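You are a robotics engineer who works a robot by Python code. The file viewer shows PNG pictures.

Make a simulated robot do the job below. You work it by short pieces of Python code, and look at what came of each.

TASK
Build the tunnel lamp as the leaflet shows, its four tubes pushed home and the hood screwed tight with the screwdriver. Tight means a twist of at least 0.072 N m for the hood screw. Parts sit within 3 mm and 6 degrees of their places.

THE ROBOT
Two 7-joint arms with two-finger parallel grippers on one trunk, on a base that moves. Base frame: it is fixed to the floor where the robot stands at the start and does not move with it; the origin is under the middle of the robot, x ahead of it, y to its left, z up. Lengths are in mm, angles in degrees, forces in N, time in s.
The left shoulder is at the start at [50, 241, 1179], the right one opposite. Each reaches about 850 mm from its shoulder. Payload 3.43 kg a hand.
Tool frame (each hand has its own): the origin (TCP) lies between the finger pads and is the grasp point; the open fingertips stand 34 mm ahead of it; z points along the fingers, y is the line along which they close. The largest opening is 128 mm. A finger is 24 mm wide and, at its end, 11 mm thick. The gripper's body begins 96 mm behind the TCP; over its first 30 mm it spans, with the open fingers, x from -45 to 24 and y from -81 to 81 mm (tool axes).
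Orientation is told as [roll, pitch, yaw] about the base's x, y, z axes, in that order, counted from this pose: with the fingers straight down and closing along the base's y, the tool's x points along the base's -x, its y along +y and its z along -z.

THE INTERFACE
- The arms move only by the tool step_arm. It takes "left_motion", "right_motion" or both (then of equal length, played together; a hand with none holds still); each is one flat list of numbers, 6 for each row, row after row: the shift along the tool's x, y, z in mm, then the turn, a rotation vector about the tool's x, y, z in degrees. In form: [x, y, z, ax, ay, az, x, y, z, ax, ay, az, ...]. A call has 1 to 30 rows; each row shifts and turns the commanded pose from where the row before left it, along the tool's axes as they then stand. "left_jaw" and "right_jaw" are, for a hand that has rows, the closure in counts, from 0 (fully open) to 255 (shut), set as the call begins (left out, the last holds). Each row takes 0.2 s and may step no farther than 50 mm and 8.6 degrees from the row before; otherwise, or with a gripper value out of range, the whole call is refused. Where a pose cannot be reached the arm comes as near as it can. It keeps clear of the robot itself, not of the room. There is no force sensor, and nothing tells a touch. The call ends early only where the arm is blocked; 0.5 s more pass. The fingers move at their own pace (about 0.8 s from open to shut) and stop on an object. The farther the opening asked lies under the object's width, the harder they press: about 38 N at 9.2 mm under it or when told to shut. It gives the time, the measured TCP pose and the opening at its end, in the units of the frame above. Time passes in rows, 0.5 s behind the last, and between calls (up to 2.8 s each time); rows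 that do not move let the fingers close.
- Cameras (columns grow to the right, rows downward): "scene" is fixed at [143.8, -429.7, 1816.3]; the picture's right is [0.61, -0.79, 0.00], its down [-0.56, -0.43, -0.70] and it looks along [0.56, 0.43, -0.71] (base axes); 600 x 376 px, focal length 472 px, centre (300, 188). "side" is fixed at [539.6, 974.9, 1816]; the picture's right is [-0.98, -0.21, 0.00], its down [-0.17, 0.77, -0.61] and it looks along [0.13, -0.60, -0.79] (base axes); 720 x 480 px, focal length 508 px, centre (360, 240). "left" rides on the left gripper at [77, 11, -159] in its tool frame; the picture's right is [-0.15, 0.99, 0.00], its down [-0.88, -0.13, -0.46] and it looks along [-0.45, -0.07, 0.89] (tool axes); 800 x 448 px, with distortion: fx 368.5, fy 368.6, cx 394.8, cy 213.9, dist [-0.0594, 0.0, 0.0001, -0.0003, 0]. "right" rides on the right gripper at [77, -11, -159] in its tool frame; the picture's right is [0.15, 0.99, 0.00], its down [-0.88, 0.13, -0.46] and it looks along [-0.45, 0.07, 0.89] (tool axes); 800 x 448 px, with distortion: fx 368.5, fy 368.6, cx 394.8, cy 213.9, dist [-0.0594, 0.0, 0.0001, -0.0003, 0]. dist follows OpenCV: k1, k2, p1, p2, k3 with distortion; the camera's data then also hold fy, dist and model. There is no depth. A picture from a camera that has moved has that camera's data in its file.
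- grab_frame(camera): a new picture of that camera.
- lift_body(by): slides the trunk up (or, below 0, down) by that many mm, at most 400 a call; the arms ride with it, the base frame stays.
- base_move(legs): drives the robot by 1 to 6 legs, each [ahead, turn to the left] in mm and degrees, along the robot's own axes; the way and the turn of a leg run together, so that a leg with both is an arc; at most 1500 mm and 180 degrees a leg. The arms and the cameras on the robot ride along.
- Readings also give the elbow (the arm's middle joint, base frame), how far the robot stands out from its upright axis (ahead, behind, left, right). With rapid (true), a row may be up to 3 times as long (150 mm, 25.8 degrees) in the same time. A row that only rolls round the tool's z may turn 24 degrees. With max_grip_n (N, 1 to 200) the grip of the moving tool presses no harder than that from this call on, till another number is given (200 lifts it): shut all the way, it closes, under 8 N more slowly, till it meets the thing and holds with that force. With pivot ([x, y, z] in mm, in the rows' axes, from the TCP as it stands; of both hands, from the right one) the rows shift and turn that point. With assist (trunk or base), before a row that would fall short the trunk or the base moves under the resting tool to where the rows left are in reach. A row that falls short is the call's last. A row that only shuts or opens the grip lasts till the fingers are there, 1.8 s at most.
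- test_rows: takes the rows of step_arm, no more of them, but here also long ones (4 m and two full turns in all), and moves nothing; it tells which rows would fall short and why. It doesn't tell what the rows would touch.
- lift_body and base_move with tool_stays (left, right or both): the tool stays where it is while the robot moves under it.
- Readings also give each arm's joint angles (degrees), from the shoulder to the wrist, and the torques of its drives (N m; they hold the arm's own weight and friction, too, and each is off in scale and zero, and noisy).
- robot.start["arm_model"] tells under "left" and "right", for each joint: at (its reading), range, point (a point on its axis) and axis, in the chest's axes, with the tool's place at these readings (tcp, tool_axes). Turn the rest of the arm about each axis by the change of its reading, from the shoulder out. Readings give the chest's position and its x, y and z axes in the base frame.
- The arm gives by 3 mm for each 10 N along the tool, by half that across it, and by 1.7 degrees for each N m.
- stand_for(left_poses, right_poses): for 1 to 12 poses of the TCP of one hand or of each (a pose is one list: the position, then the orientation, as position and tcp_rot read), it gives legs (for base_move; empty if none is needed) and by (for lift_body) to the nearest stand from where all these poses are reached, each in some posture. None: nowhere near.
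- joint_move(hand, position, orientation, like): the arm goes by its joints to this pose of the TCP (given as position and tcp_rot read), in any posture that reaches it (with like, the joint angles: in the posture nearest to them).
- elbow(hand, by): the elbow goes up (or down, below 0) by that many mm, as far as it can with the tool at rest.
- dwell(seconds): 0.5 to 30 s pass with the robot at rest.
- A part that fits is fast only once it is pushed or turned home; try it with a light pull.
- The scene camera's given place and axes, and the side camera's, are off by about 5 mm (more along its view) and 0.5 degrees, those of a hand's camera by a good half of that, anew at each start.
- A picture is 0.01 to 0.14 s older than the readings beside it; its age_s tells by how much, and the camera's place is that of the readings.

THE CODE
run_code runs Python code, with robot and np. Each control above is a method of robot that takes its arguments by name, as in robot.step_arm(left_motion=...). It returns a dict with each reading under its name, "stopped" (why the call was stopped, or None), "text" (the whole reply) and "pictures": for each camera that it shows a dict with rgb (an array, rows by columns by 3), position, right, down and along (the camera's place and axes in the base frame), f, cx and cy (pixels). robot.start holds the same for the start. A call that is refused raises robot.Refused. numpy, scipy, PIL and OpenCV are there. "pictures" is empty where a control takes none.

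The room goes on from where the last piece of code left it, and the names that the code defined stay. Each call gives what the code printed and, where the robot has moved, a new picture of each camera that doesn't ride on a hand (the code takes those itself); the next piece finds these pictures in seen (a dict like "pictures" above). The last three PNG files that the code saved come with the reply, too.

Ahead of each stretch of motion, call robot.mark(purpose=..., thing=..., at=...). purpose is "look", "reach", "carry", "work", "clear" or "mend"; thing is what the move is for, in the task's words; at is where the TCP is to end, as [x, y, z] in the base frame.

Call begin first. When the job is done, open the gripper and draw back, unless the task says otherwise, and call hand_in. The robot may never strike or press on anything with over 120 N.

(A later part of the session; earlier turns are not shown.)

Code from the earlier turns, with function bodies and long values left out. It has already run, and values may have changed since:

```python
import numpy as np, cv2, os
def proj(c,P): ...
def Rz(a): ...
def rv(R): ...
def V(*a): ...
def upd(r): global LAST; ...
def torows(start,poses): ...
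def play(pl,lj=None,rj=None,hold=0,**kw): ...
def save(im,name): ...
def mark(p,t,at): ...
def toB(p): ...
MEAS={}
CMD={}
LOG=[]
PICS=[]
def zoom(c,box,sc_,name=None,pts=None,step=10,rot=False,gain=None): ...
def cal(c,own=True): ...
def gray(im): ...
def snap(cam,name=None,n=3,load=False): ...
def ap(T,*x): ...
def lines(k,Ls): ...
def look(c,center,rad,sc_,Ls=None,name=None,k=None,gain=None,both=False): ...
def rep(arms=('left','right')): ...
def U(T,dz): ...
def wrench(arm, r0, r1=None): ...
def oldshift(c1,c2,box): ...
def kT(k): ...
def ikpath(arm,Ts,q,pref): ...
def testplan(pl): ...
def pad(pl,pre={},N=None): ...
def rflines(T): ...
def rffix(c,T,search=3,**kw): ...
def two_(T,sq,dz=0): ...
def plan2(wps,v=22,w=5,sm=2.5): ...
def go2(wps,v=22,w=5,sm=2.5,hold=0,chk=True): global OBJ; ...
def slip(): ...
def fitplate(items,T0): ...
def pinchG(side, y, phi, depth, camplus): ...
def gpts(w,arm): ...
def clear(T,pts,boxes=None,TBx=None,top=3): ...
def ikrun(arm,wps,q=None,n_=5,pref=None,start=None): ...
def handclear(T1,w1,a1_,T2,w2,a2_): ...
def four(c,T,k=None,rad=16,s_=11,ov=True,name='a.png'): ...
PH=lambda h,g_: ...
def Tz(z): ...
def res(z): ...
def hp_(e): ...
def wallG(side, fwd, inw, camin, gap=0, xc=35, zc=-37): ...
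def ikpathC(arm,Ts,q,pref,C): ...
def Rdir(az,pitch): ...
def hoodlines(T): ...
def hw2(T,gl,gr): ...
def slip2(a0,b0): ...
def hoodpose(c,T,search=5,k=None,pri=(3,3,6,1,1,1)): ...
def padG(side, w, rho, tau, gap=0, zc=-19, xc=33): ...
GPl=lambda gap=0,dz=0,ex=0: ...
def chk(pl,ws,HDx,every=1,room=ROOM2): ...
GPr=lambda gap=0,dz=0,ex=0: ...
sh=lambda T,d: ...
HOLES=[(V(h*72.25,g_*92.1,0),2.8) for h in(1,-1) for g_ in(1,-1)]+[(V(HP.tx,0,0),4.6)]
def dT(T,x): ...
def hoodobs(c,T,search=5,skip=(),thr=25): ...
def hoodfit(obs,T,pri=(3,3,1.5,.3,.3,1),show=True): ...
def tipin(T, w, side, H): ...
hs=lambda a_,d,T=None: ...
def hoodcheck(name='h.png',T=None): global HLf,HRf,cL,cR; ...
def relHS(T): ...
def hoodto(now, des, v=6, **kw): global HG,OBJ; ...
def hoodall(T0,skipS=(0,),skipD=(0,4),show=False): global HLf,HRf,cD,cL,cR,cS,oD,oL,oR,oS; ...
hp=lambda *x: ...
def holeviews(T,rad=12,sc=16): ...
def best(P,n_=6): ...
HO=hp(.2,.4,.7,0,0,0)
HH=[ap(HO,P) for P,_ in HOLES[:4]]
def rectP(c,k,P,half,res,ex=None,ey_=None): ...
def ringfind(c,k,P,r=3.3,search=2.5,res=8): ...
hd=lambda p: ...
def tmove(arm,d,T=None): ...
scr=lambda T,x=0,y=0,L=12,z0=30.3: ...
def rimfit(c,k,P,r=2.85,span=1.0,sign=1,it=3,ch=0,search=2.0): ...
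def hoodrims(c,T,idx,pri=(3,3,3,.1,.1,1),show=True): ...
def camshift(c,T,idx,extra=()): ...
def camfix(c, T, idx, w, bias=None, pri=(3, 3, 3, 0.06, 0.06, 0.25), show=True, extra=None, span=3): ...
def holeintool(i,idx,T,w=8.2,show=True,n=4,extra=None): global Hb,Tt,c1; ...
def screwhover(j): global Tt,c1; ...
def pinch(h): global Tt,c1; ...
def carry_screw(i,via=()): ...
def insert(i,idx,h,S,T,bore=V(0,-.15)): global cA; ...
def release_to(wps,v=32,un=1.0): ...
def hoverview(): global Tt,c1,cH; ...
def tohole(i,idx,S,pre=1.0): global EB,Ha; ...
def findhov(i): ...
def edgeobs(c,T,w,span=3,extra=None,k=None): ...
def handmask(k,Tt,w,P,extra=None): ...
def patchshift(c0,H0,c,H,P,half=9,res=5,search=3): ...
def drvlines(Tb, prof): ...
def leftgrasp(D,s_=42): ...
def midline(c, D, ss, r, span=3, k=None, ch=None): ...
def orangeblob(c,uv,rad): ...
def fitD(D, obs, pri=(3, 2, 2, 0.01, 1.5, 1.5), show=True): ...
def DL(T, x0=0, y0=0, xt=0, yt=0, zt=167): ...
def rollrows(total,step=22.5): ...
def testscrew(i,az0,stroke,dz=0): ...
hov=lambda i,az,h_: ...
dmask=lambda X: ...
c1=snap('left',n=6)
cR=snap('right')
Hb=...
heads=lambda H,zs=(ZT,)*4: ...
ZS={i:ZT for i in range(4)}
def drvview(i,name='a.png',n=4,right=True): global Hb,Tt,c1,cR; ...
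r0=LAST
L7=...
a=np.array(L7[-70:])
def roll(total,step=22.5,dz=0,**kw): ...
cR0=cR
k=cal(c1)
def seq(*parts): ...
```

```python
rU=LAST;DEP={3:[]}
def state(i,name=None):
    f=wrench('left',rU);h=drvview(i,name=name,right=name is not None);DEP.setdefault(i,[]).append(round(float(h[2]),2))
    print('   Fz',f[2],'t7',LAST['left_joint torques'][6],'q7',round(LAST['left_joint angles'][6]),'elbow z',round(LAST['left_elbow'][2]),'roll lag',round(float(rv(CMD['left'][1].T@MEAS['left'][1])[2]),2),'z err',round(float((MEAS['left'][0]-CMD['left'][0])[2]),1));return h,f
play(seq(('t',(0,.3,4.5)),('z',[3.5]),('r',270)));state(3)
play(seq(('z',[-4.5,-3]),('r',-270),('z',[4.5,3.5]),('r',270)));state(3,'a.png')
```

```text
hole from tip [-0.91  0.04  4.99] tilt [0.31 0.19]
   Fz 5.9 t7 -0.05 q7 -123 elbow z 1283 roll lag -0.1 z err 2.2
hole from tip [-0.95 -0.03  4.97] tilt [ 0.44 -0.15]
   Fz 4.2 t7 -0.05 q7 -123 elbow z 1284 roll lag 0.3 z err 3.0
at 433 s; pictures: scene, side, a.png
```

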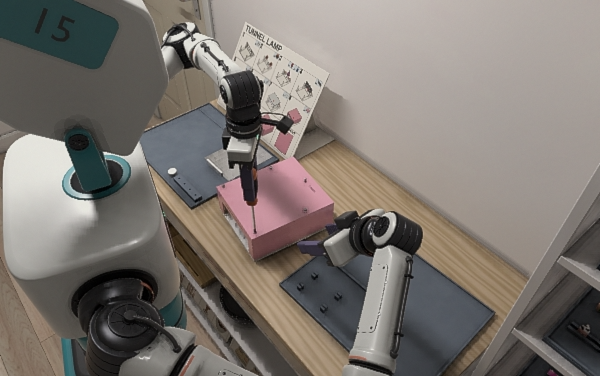

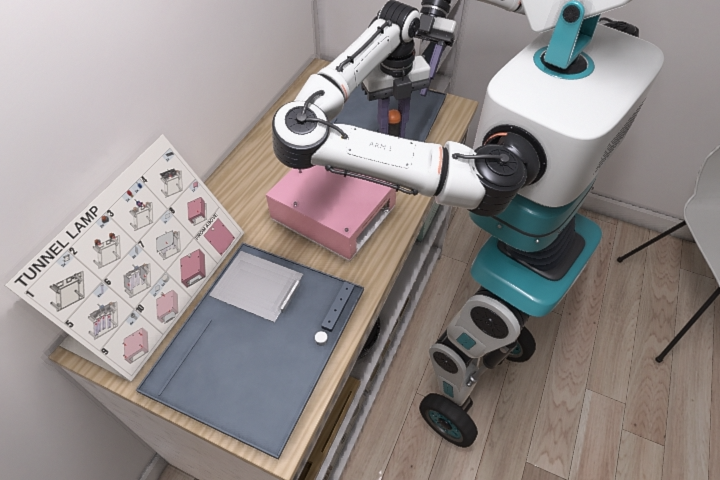

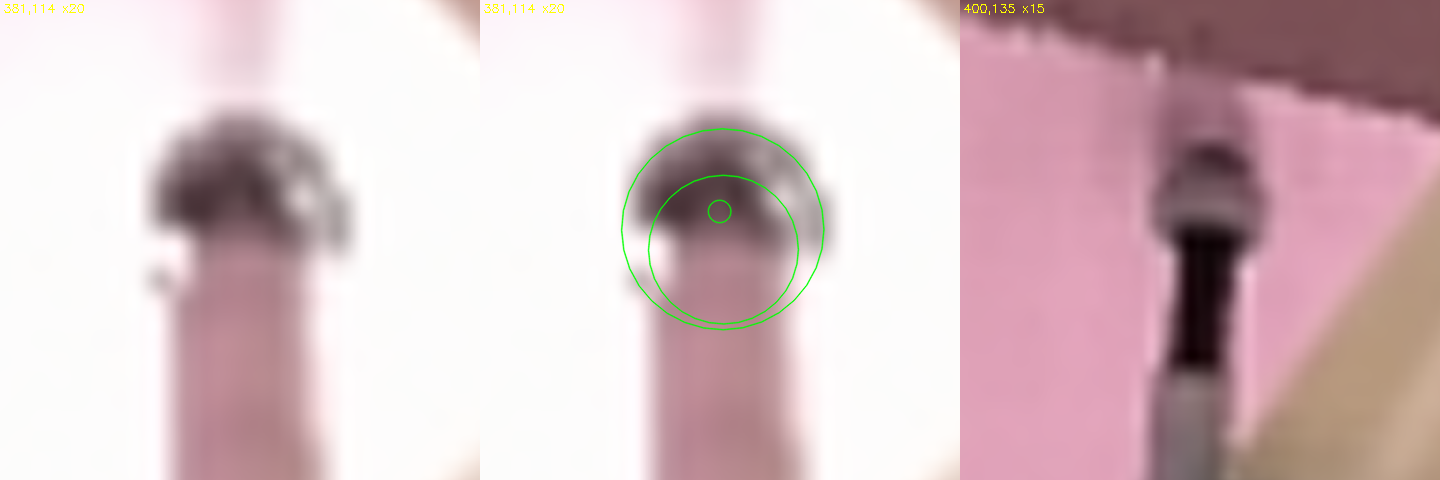

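```python
def sideh(c,i,guess=None,show=False):
    # height over the hood of the driver's black/steel boundary, from the right camera
    k=cal(c);H=HO
    for _ in range(3): H,_e=camfix(c,H,(),63.3,show=show and _==2,span=4 if _==0 else 2.5,pri=(2,2,2,.03,.03,.1))
    P=ap(H,HOLES[i][0]);o=V(*k['position']);v_=(P-o)*V(1,1,0);v_/=np.linalg.norm(v_);u=np.cross(V(0,0,1),v_)
    zs=np.arange(10,34,.05);pts=(P-v_*2.6+u*np.linspace(-1.2,1.2,5)[:,None,None]+V(0,0,1)*zs[None,:,None]).reshape(-1,3);uv=proj(k,pts).reshape(5,-1,2).astype(np.float32)
    pr=cv2.remap(gray(c['rgb']).astype(np.float32),uv[...,0],uv[...,1],cv2.INTER_CUBIC).mean(0);D=cv2.GaussianBlur(np.gradient(pr)[None],(41,1),8)[0];D[:60]=0;return round(float(zs[D.argmax()]-15.3),2)
rp=[c_ for c_ in PICS[-22:] if c_['rgb'].shape[1]==800 and abs(V(*c_['position'])-V(*cR['position'])).max()<8]
print([sideh(c_,3) for c_ in rp]);sideh(cR,3,show=True)
zoom(cR,(150,60,550,320),2.5,'a.png',pts=lines(cal(cR),hoodlines(HO)[:-5]))
```

```text
[10.9, 7.95, 5.15, 5.0, 9.55, 3.45]
dx [0.06 0.31 0.01 0.09 0.01 0.01] [] {'L': (14, 0.17, 0.83), 'R': (14, -0.02, 0.37), 'B': (14, -0.06, 0.57), 'F': (14, -0.03, 0.56)}
at 433 s; pictures: a.png
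```

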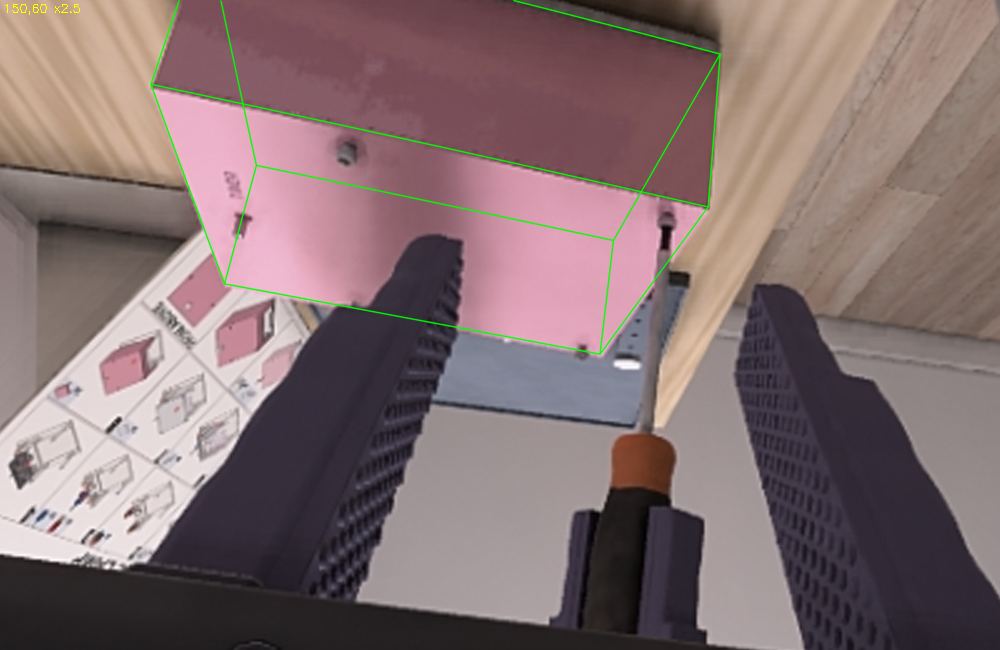

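```python
def state(i,name=None):
    global cR
    f=wrench('left',rU);h=drvview(i,name=name,right=name is not None)
    if name is None: cR=snap('right',n=4)
    try: s2=sideh(cR,i)
    except Exception as e: s2=None
    DEP.setdefault(i,[]).append((round(float(h[2]),2),s2))
    print('   side',s2,'Fz',f[2],'t7',LAST['left_joint torques'][6],'q7',round(LAST['left_joint angles'][6]),'elbow z',round(LAST['left_elbow'][2]),'roll lag',round(float(rv(CMD['left'][1].T@MEAS['left'][1])[2]),2),'z err',round(float((MEAS['left'][0]-CMD['left'][0])[2]),1),'t',LAST['clock']);return h,f,s2
cyc=lambda feed=.55,S_=270,pre=():seq(*pre,('z',[-4.5,-3]),('r',-270),('z',[4.5,3+feed]),('r',S_))
play(cyc(.9,pre=(('r',12),)));state(3)
play(cyc());state(3,'a.png')
```

```text
hole from tip [-1.02  0.15  4.2 ] tilt [ 0.16 -0.07]
   side 3.2 Fz 3.8 t7 -0.06 q7 -135 elbow z 1285 roll lag -0.1 z err 3.5 t 439.0
hole from tip [-1.13  0.25  3.46] tilt [ 0.29 -0.09]
   side 2.25 Fz 4.7 t7 -0.06 q7 -135 elbow z 1288 roll lag 0.2 z err 3.4 t 445.0
at 445 s; pictures: scene, side, a.png
```

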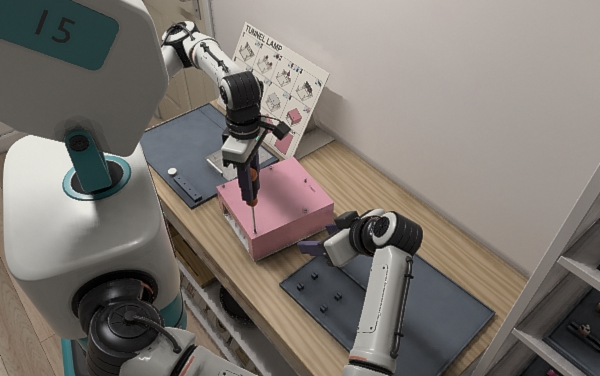

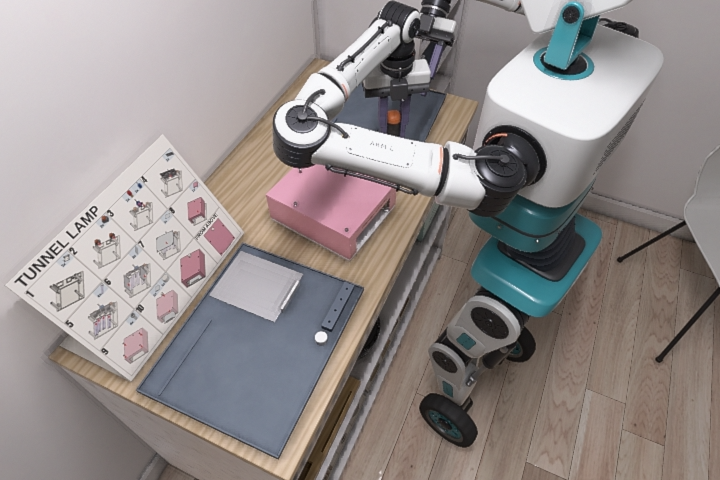

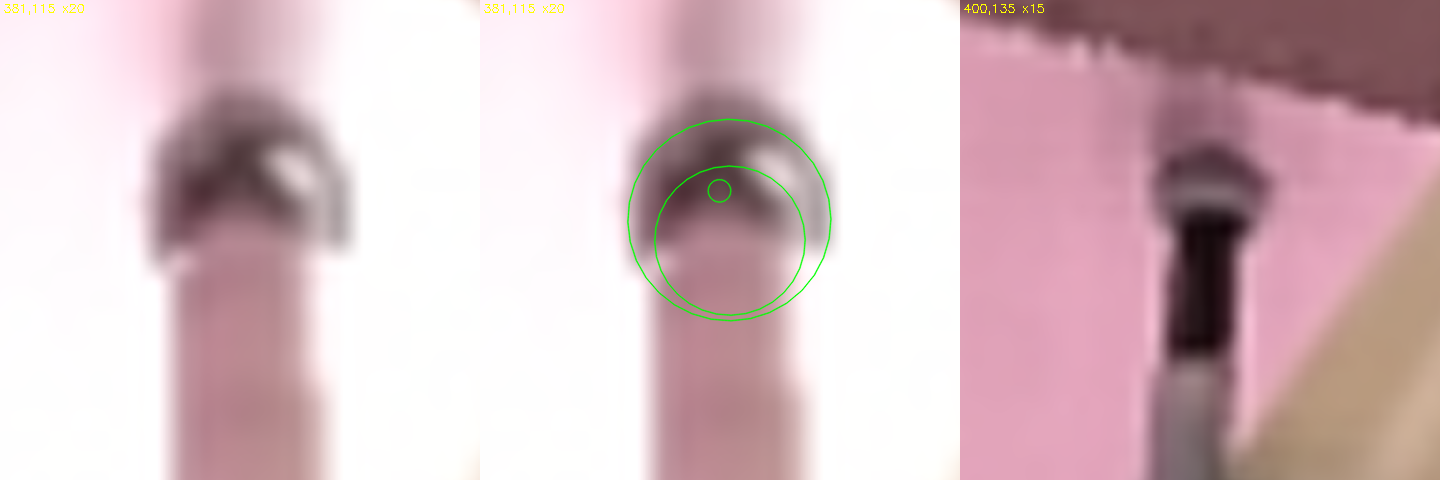

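```python
play(cyc(.65));state(3)
play(seq(('z',[-4.5,-3]),('r',-270),('z',[4.5,3.8]),('r',90)));state(3,'a.png')
```

```text
hole from tip [-1.04  0.09  3.01] tilt [-0.09 -0.16]
   side 1.9 Fz 3.8 t7 -0.05 q7 -135 elbow z 1293 roll lag 0.2 z err 4.7 t 451.0
hole from tip [-0.84  0.3   2.45] tilt [-0.2   0.06]
   side 1.55 Fz 6.5 t7 -0.06 q7 39 elbow z 1364 roll lag 0.2 z err 3.5 t 455.4
at 455 s; pictures: scene, side, a.png
```

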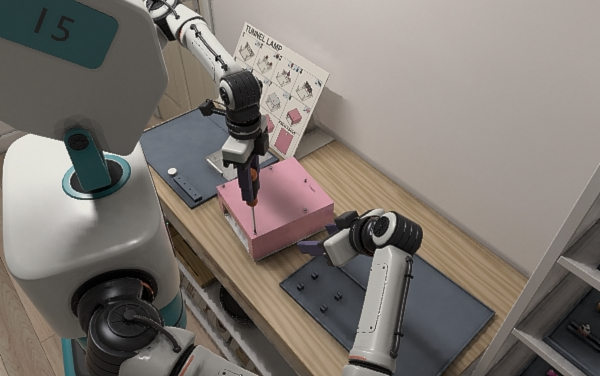

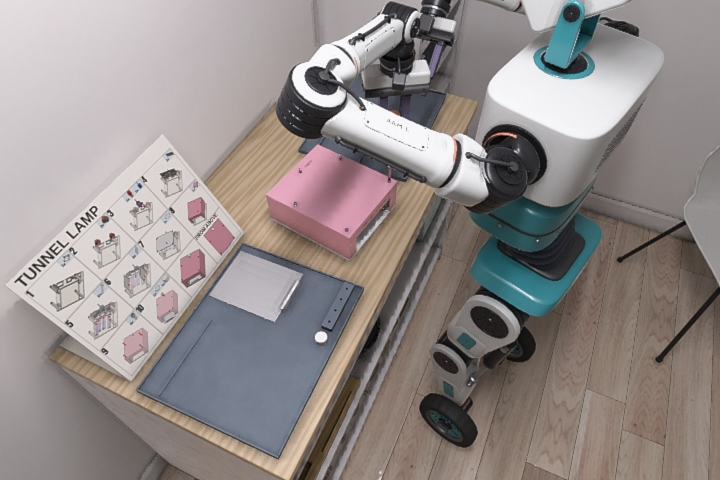

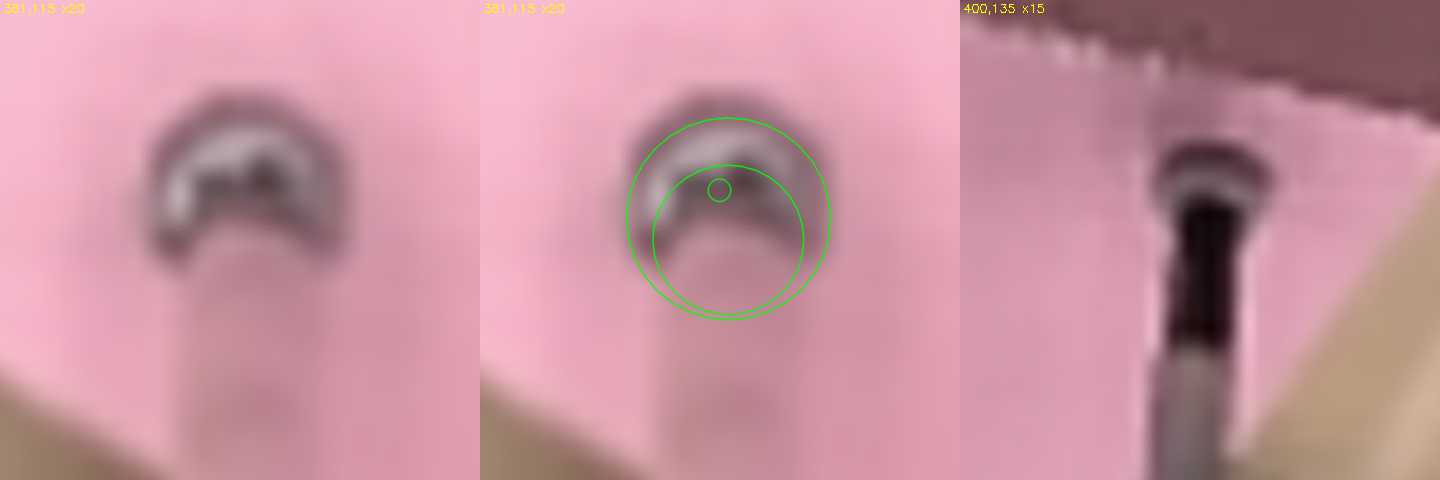

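```python
ANG={3:1677}
def lag(): return round(float(rv(CMD['left'][1].T@MEAS['left'][1])[2]),2)
def creep(i,left_,step=22.5,lim=-.105):
    done=0
    while done<left_-1:
        play(seq(('r',step)));done+=step;ANG[i]+=step;t7=LAST['left_joint torques'][6]
        print(f'{ANG[i]:.0f} t7 {t7} lag {lag()} Fz {wrench("left",rU)[2]} q7 {LAST["left_joint angles"][6]:.0f} zerr {(MEAS["left"][0]-CMD["left"][0])[2]:.1f}')
        if t7<lim: return True,left_-done
    return False,0
hit,rem=creep(3,180);state(3,'a.png')
```

```text
1700 t7 -0.01 lag -0.4 Fz 6.6 q7 19 zerr 3.5
1722 t7 -0.04 lag -0.2 Fz 4.9 q7 -4 zerr 3.4
1744 t7 -0.03 lag 0.3 Fz 4.7 q7 -26 zerr 3.4
1767 t7 0.04 lag -0.1 Fz 4.3 q7 -47 zerr 3.2
1790 t7 -0.01 lag -0.1 Fz 4.2 q7 -69 zerr 4.2
1812 t7 -0.14 lag -0.2 Fz 4.0 q7 -91 zerr 4.2
hole from tip [-1.04  0.15  2.3 ] tilt [0.24 0.23]
   side 1.4 Fz 4.0 t7 -0.14 q7 -91 elbow z 1308 roll lag -0.2 z err 4.2 t 459.2
at 459 s; pictures: scene, side, a.png
```

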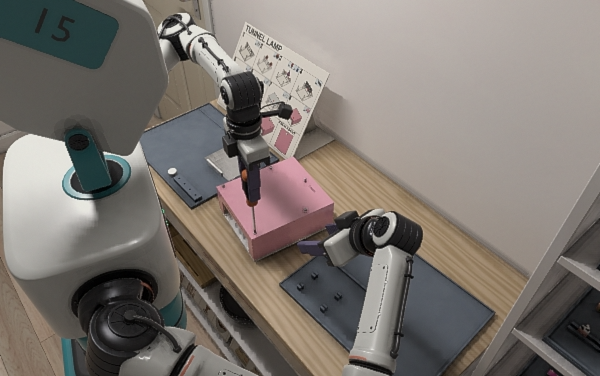

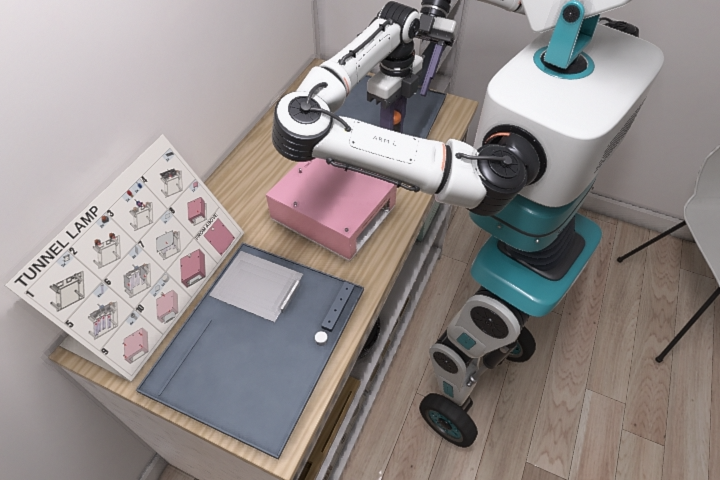

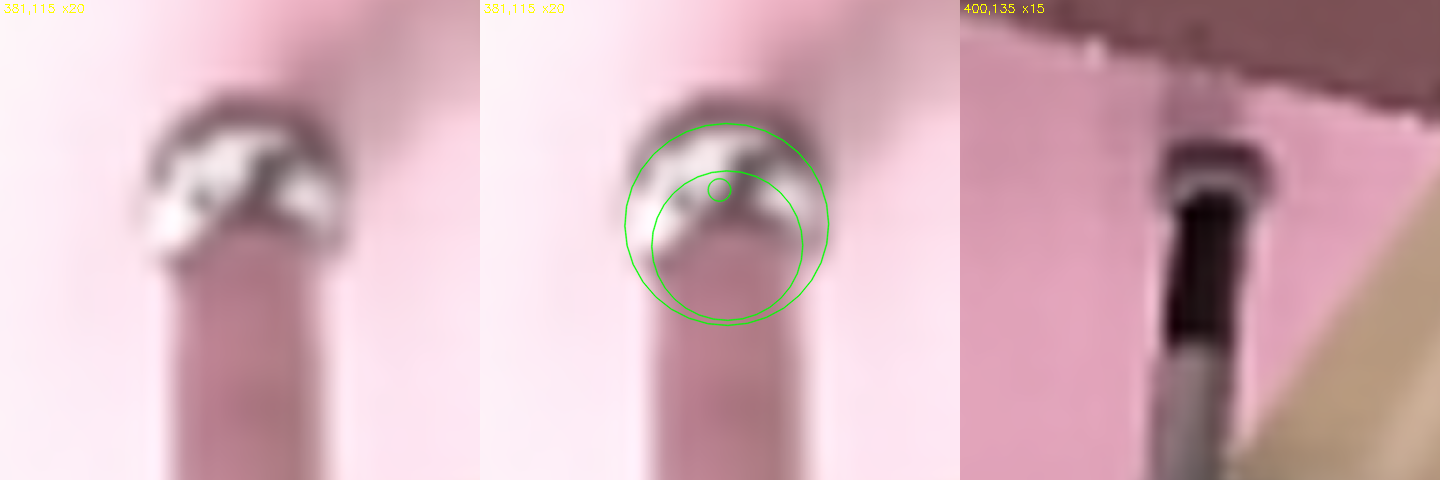

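```python
def t7avg(n=6):
    v_=[LAST['left_joint torques'][6]]
    for _ in range(n):
        upd(robot.dwell(seconds=.5));v_.append(LAST['left_joint torques'][6])
    print('t7',v_,'mean %.3f'%np.mean(v_));return np.mean(v_)
t7avg(5)
```

```text
t7 [-0.14, -0.06, -0.05, -0.06, -0.05, -0.06] mean -0.070
at 462 s; pictures: scene, side
```

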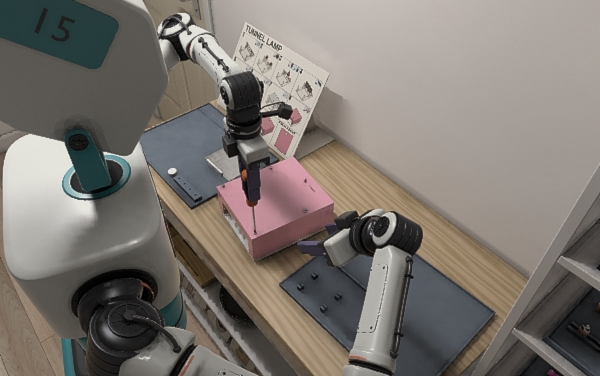

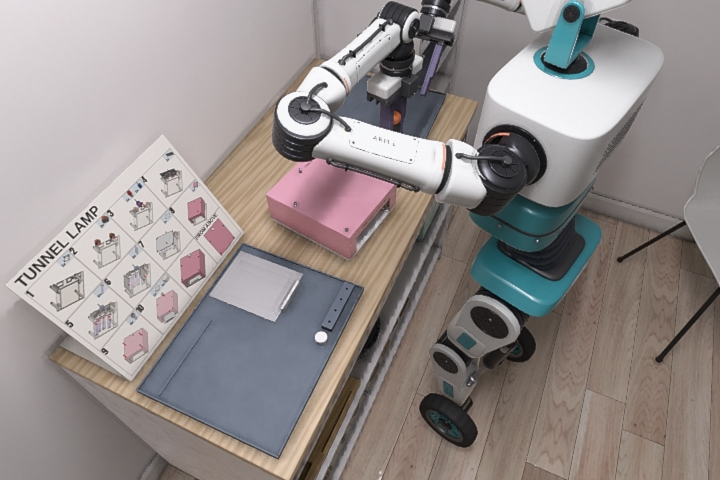

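```python
def slow(deg,dz=0,n_=3,hold=1):
    T=CMD['left'];ws=np.cumsum([.5,.35,.15] if n_==3 else np.ones(n_)/n_)
    return {'left':[(T[0]+T[1][:,2]*dz*min(1,w_*2),T[1]@Rz(deg*w_)) for w_ in ws]+[(T[0]+T[1][:,2]*dz,T[1]@Rz(deg))]*hold}
def step_(i,deg,dz=0):
    play(slow(deg,dz));ANG[i]+=deg;t7=LAST['left_joint torques'][6]
    print(f'{ANG[i]:.0f} t7 {t7} lag {lag()} Fz {wrench("left",rU)[2]} q7 {LAST["left_joint angles"][6]:.0f} zerr {(MEAS["left"][0]-CMD["left"][0])[2]:.1f}');return t7
t=step_(3,15,1.2)
if t>-.1: t=step_(3,15)
if t>-.1: t=step_(3,15)
state(3,'a.png')
```

```text
1827 t7 -0.24 lag -0.3 Fz 6.6 q7 -106 zerr 5.4
hole from tip [-1.11  0.08  2.37] tilt [0.31 0.07]
   side 1.3 Fz 6.6 t7 -0.24 q7 -106 elbow z 1302 roll lag -0.3 z err 5.4 t 462.6
at 463 s; pictures: scene, side, a.png
```

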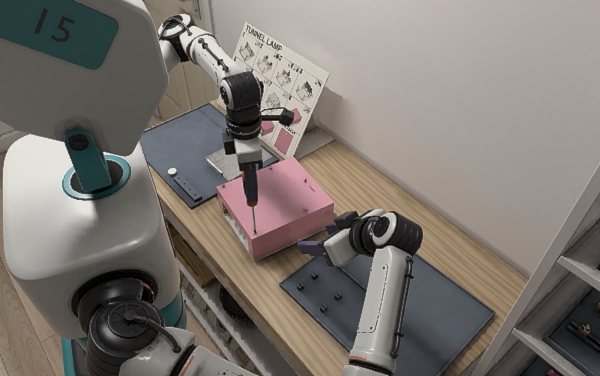

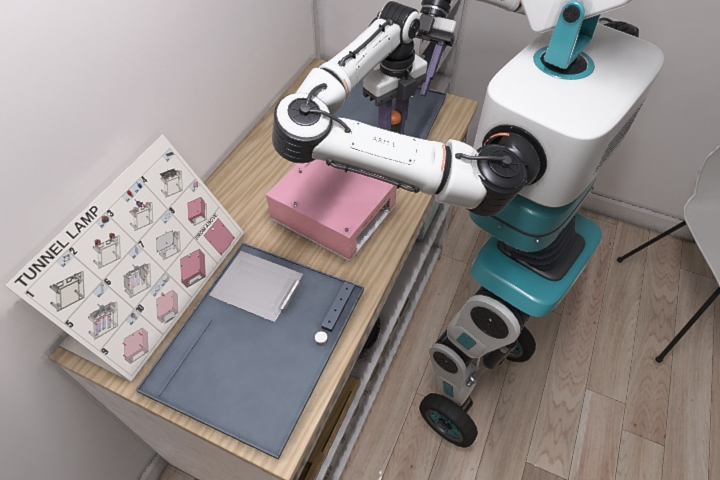

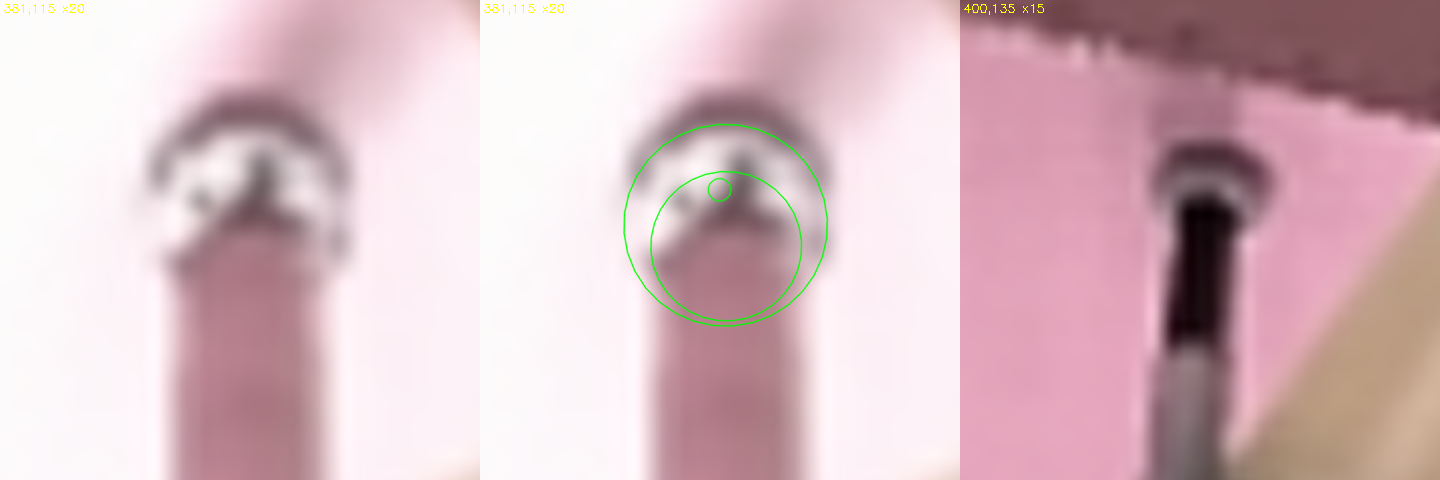

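```python
t7avg(2)
```

```text
t7 [-0.24, -0.18, -0.16] mean -0.193
at 464 s; pictures: scene, side
```

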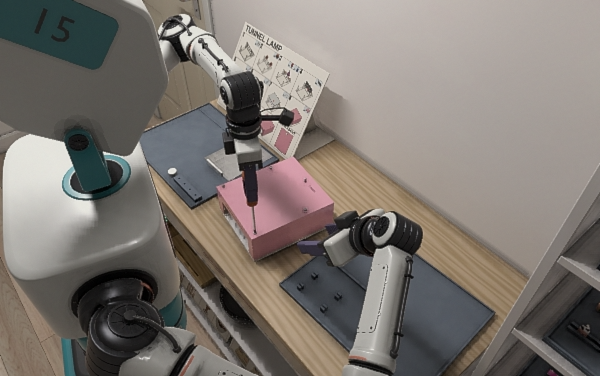

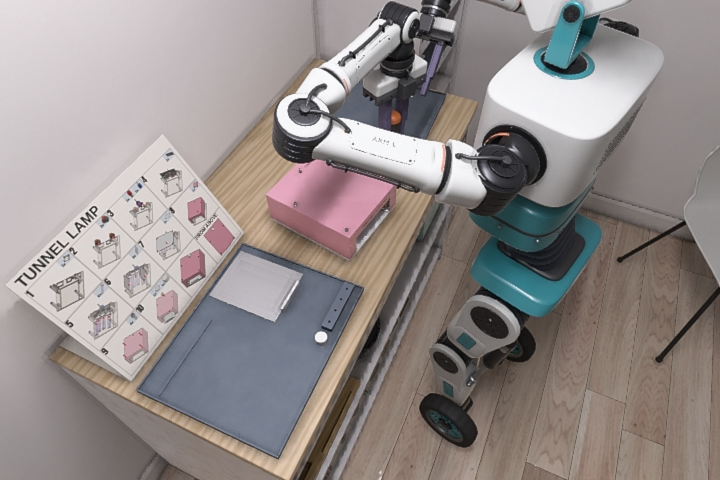

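```python
for s_ in(1.0,1.0):
    upd(robot.dwell(seconds=s_));print(LAST['left_joint torques'][6],LAST['left_joint angles'][6],lag())
cq=snap('left',n=4)
print(oldshift(c1,cq,(375,200,410,260)),oldshift(c1,cq,(385,118,402,134)))
save(np.hstack([zoom(c1,(340,100,450,290),5),zoom(cq,(340,100,450,290),5)]),'a.png')
```

```text
-0.1 -105.9 -0.0
-0.1 -105.9 -0.0
(array([-0.2 , -0.05], dtype=float32), 1.0) (array([-0.08, -0.05], dtype=float32), 0.96)
at 466 s; pictures: scene, side, a.png
```

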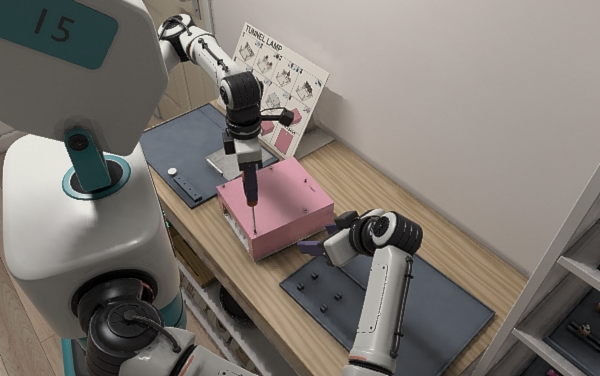

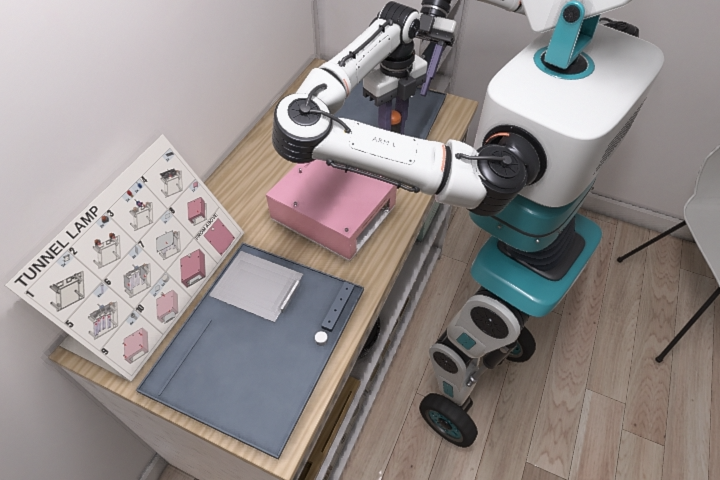

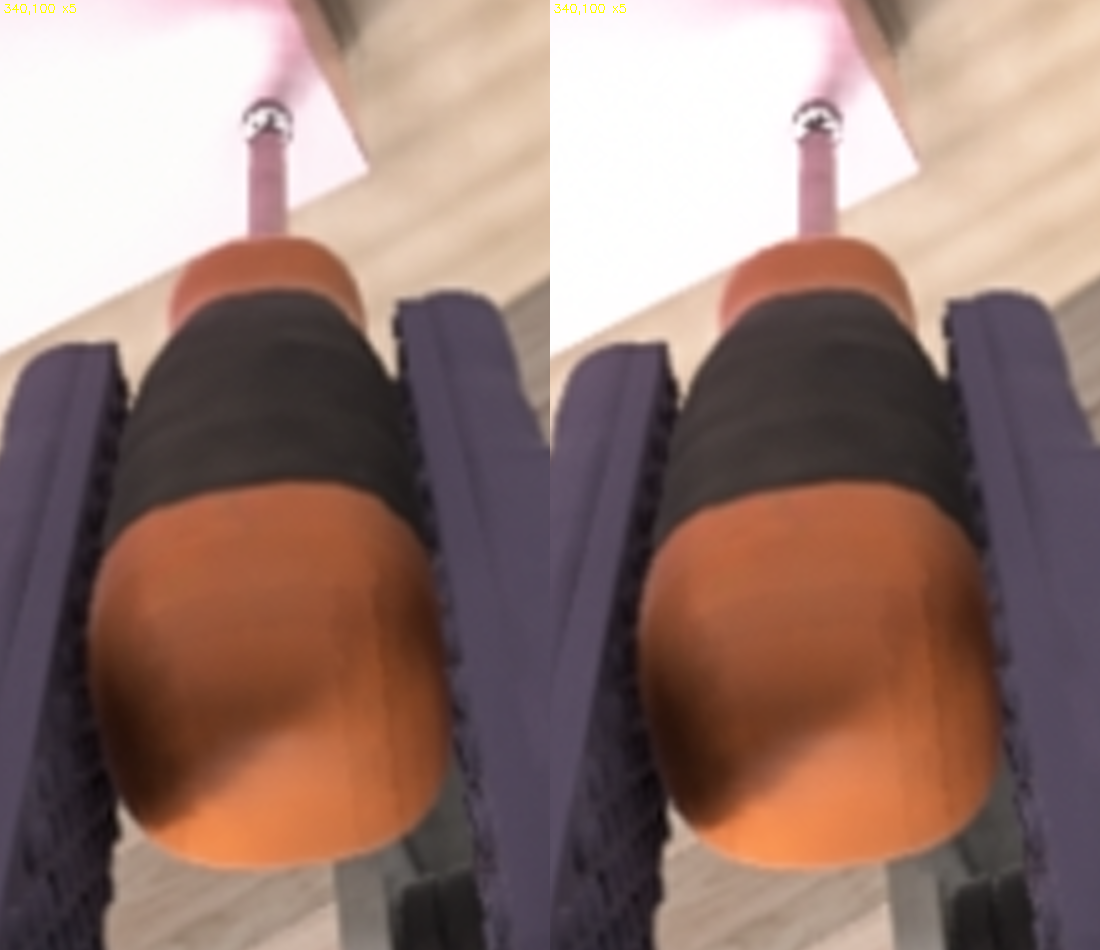

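```python
ZS[3]=3.7
def azof(R): x=toB(R[:,0]);return np.degrees(np.arctan2(x[1],x[0]))
def nextscrew(j,az1,az0):
    # lift out, and go over screw j while winding from azimuth az0 up to az1
    T=CMD['left'];n_=int(np.ceil((az1-az0)/8.4));p0=T[0]+V(0,0,22);p1=hov(j,az1,6)[0];ps=[U(T,5),U(T,12)]
    for m_ in range(1,n_+1):
        t=m_/n_;s=np.clip(t/.85,0,1);s=s*s*(3-2*s);z0=T[0][2]+12;zt=p1[2]+14
        z=z0+(zt-z0)*min(1,t/.18) if t<.8 else zt+(p1[2]-zt)*(lambda u:u*u*(3-2*u))((t-.8)/.2)
        p=p0+(p1-p0)*s;ps.append((V(p[0],p[1],z),Rz((az1-az0)*t)@T[1]))
    return {'left':ps}
az0=azof(CMD['left'][1]);print(az0)
pl=nextscrew(2,180,az0);print(len(pl['left']));testplan(pl)
mark('carry','screwdriver',pl['left'][-1][0])
play(pl);rep(('left',));rU=LAST
h=drvview(2)
```

```text
-26.999999999999943
27
every row is in reach
L [ 639.1  432.  1110.9] w 29.2 err [-0.4 -1.4  2.1] [ 0.1 -0.2  0.1] q [ 128   71 -106  129  112  -98   73] elb [ 532  709 1293] t 471.5
hole from tip [-1.22  1.17 15.62] tilt [0.03 0.15]
at 471 s; pictures: scene, side, a.png
```

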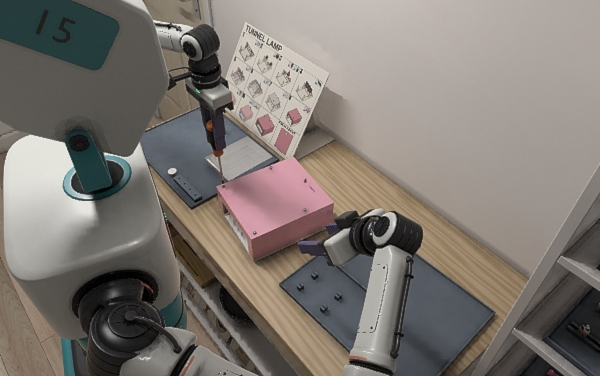

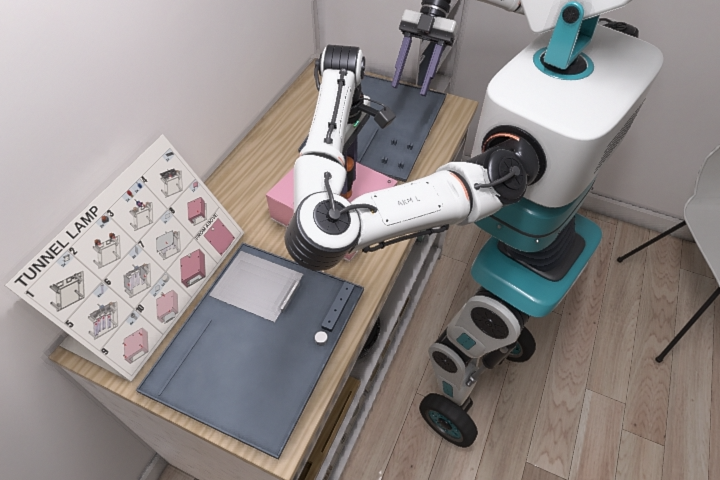

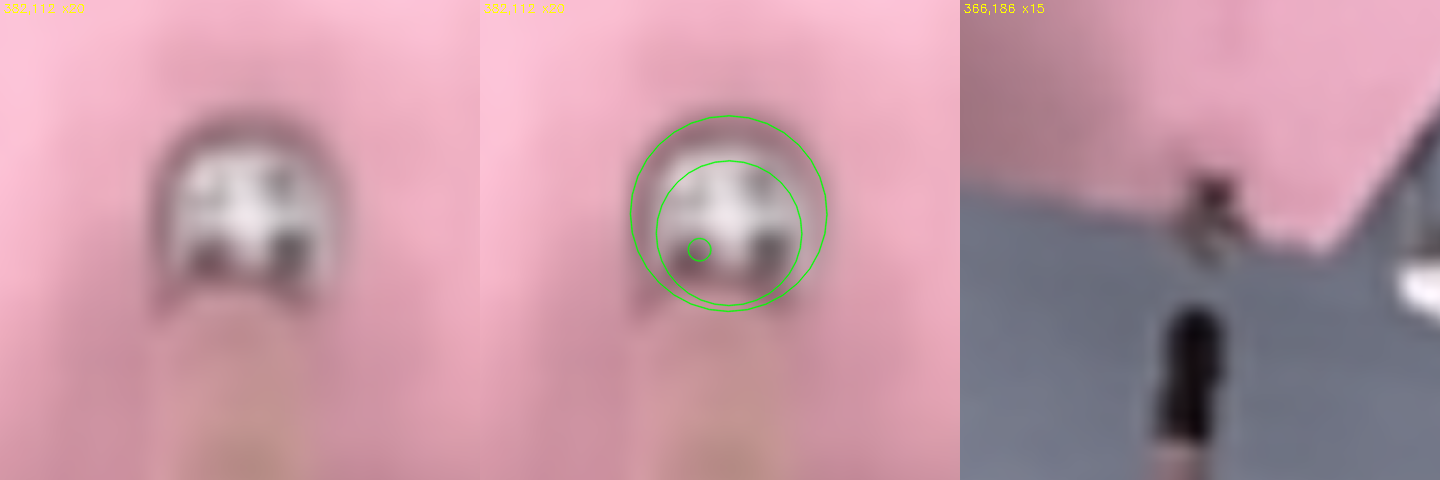

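```python
TIP=V(-.5,-.2,168.4)
mark('work','hood screw',HH[2]+V(0,0,174))
def engage(i,h,tr):
    dz=h[2]-6.3+2.8
    play({'left':[tmove('left',(tr[0]*.8,tr[1]*.8,dz*.3)),tmove('left',(tr[0],tr[1],dz*.58)),tmove('left',(tr[0],tr[1],dz*.82)),tmove('left',(tr[0],tr[1],dz))]})
    ANG[i]=0;return state(i,'a.png')
h,f,s2=engage(2,h,(-.1,1.05))
```

```text
hole from tip [-0.07  0.01  6.73] tilt [0.15 0.27]
   side 5.55 Fz 7.9 t7 0.04 q7 73 elbow z 1293 roll lag -0.0 z err 4.4 t 472.4
at 473 s; pictures: scene, side, a.png
```

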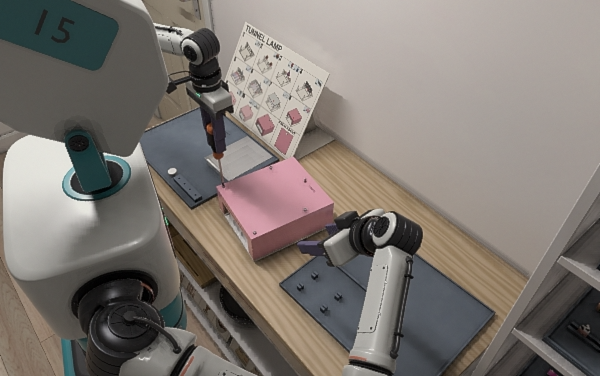

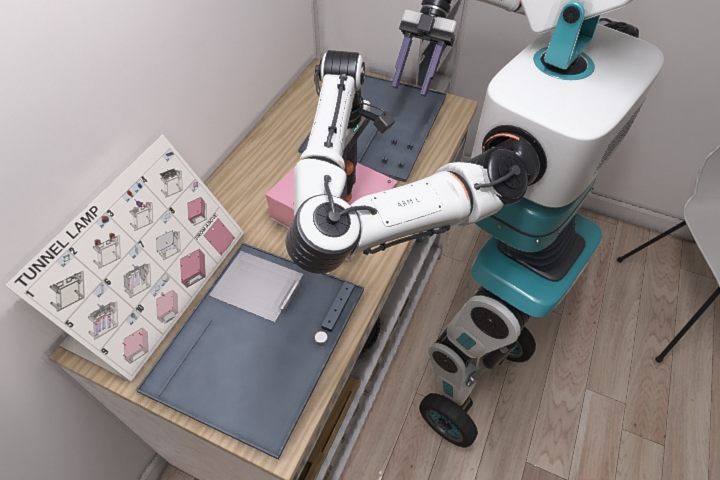

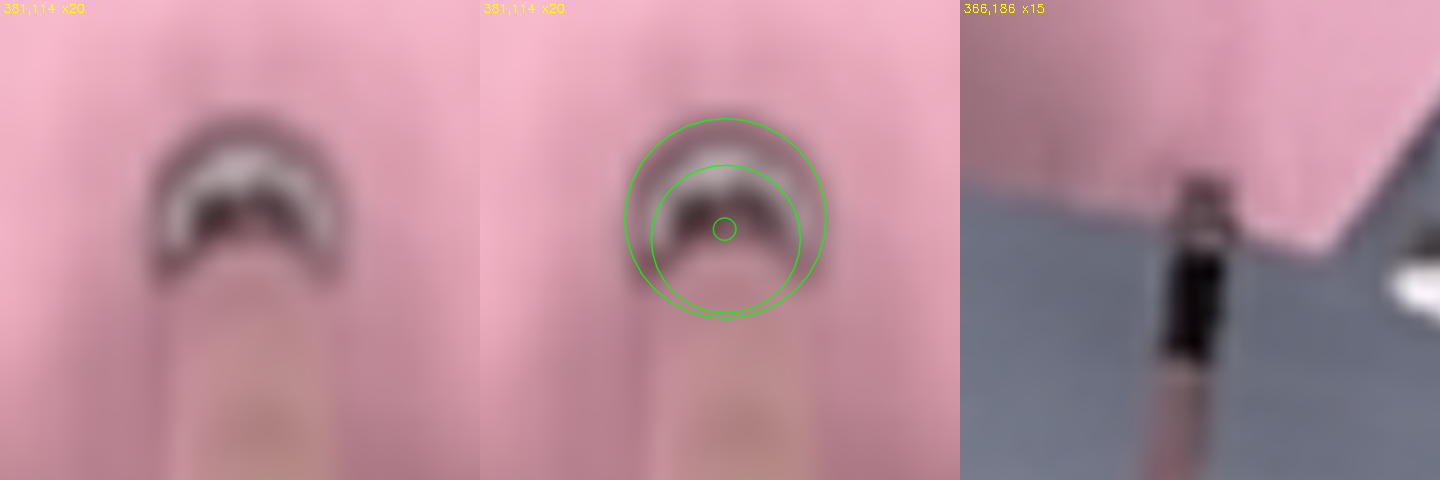

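```python
def rundown(i,first,upto,feed=.6):
    if first: play(seq(('r',first)));ANG[i]+=first;h,f,s2=state(i)
    else: f=wrench('left',rU)
    while ANG[i]+270<=upto:
        fd=feed+np.clip((5.5-f[2])*.2,-.3,.4)
        play(cyc(fd));ANG[i]+=270;print(ANG[i],end=' ');h,f,s2=state(i)
        if LAST.get('stopped') or np.hypot(*h[:2])>1.3 or LAST['left_joint torques'][6]<-.12: print('check!');return False
    return True
print(rundown(2,208,1560));drvview(2)
```

```text
hole from tip [-0.35  0.14  6.01] tilt [-0.1  -0.18]
   side 5.0 Fz 7.4 t7 -0.06 q7 -134 elbow z 1277 roll lag 0.2 z err 3.9 t 474.8
478 hole from tip [-0.37  0.35  5.85] tilt [-0.01 -0.21]
   side 4.55 Fz 4.8 t7 -0.06 q7 -134 elbow z 1277 roll lag -0.1 z err 3.6 t 480.8
748 hole from tip [-0.41  0.25  5.15] tilt [-0.11 -0.29]
   side 3.55 Fz 7.3 t7 -0.06 q7 -134 elbow z 1280 roll lag -0.2 z err 3.2 t 486.8
1018 hole from tip [-0.54  0.46  4.89] tilt [-0.23 -0.38]
   side 3.25 Fz 5.6 t7 -0.05 q7 -135 elbow z 1279 roll lag 0.2 z err 3.0 t 493.0
1288 hole from tip [-0.49  0.43  3.88] tilt [ 0.   -0.27]
   side 2.75 Fz 7.4 t7 -0.07 q7 -134 elbow z 1281 roll lag -0.2 z err 3.3 t 498.9
1558 hole from tip [-0.31  0.24  2.9 ] tilt [-0.09 -0.22]
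   side 2.1 Fz 4.8 t7 -0.07 q7 -135 elbow z 1282 roll lag -0.2 z err 2.6 t 504.9
True
hole from tip [-0.44  0.43  3.23] tilt [-0.09 -0.22]
at 505 s; pictures: scene, side, a.png
```

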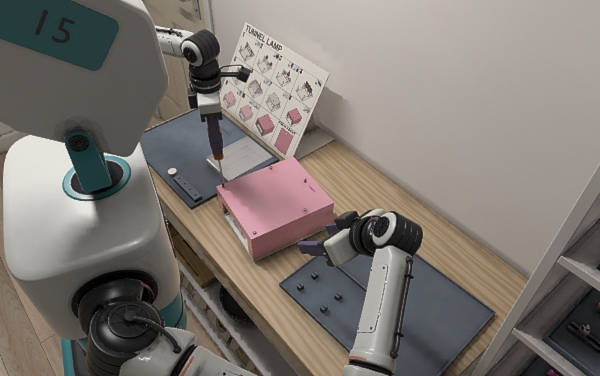

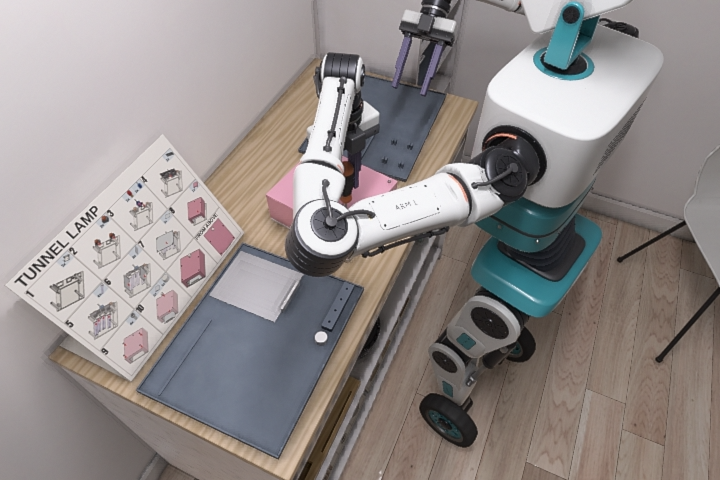

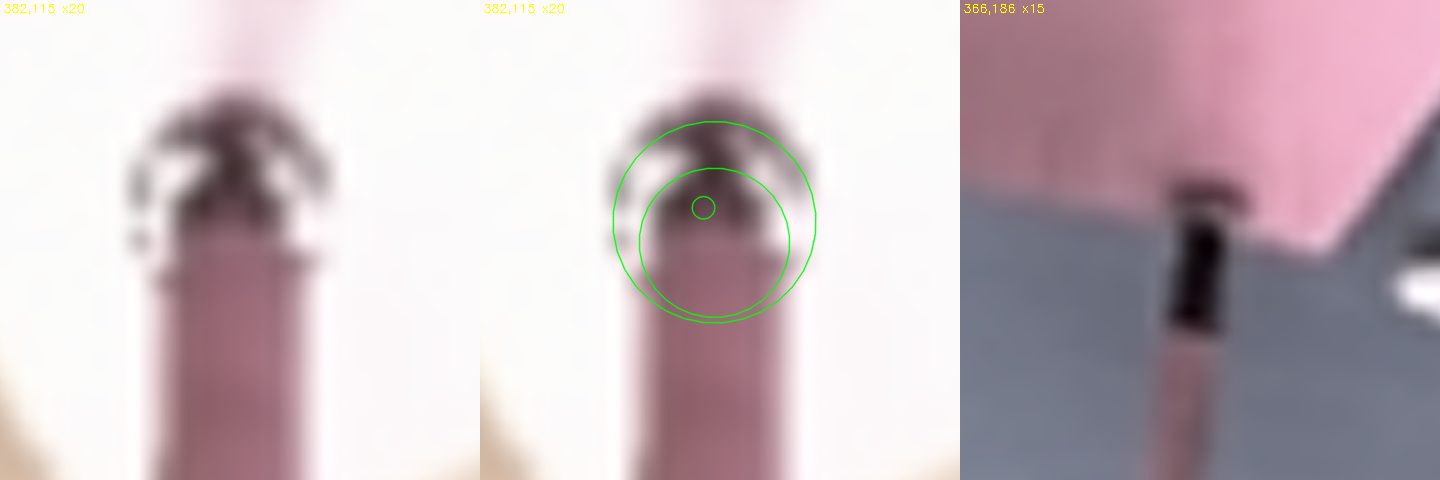

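```python
def tighten(i,first,maxmore):
    play(cyc(.9,first));ANG[i]+=first;t=LAST['left_joint torques'][6];print(ANG[i],t);done=0
    while t>-.105 and done+22<=maxmore and not LAST.get('stopped'):
        play(seq(('r',15),('r',7)));ANG[i]+=22;done+=22;t=LAST['left_joint torques'][6];print(f'{ANG[i]:.0f} t7 {t} q7 {LAST["left_joint angles"][6]:.0f} Fz {wrench("left",rU)[2]}')
    if -.19<t<=-.105: t=step_(i,float(np.clip((.225+t)/.0067,6,15)))
    state(i,'a.png');return t
t=tighten(2,135,160)
```

```text
1693 -0.05
1715 t7 -0.06 q7 -22 Fz 5.0
1737 t7 -0.02 q7 -44 Fz 5.6
1759 t7 -0.06 q7 -66 Fz 7.7
1781 t7 0.03 q7 -88 Fz 7.0
1803 t7 0.01 q7 -110 Fz 5.2
1825 t7 -0.23 q7 -131 Fz 6.1
hole from tip [-0.38  0.41  2.52] tilt [ 0.1  -0.34]
   side 1.4 Fz 6.1 t7 -0.23 q7 -131 elbow z 1282 roll lag -0.3 z err 2.9 t 514.3
at 514 s; pictures: scene, side, a.png
```

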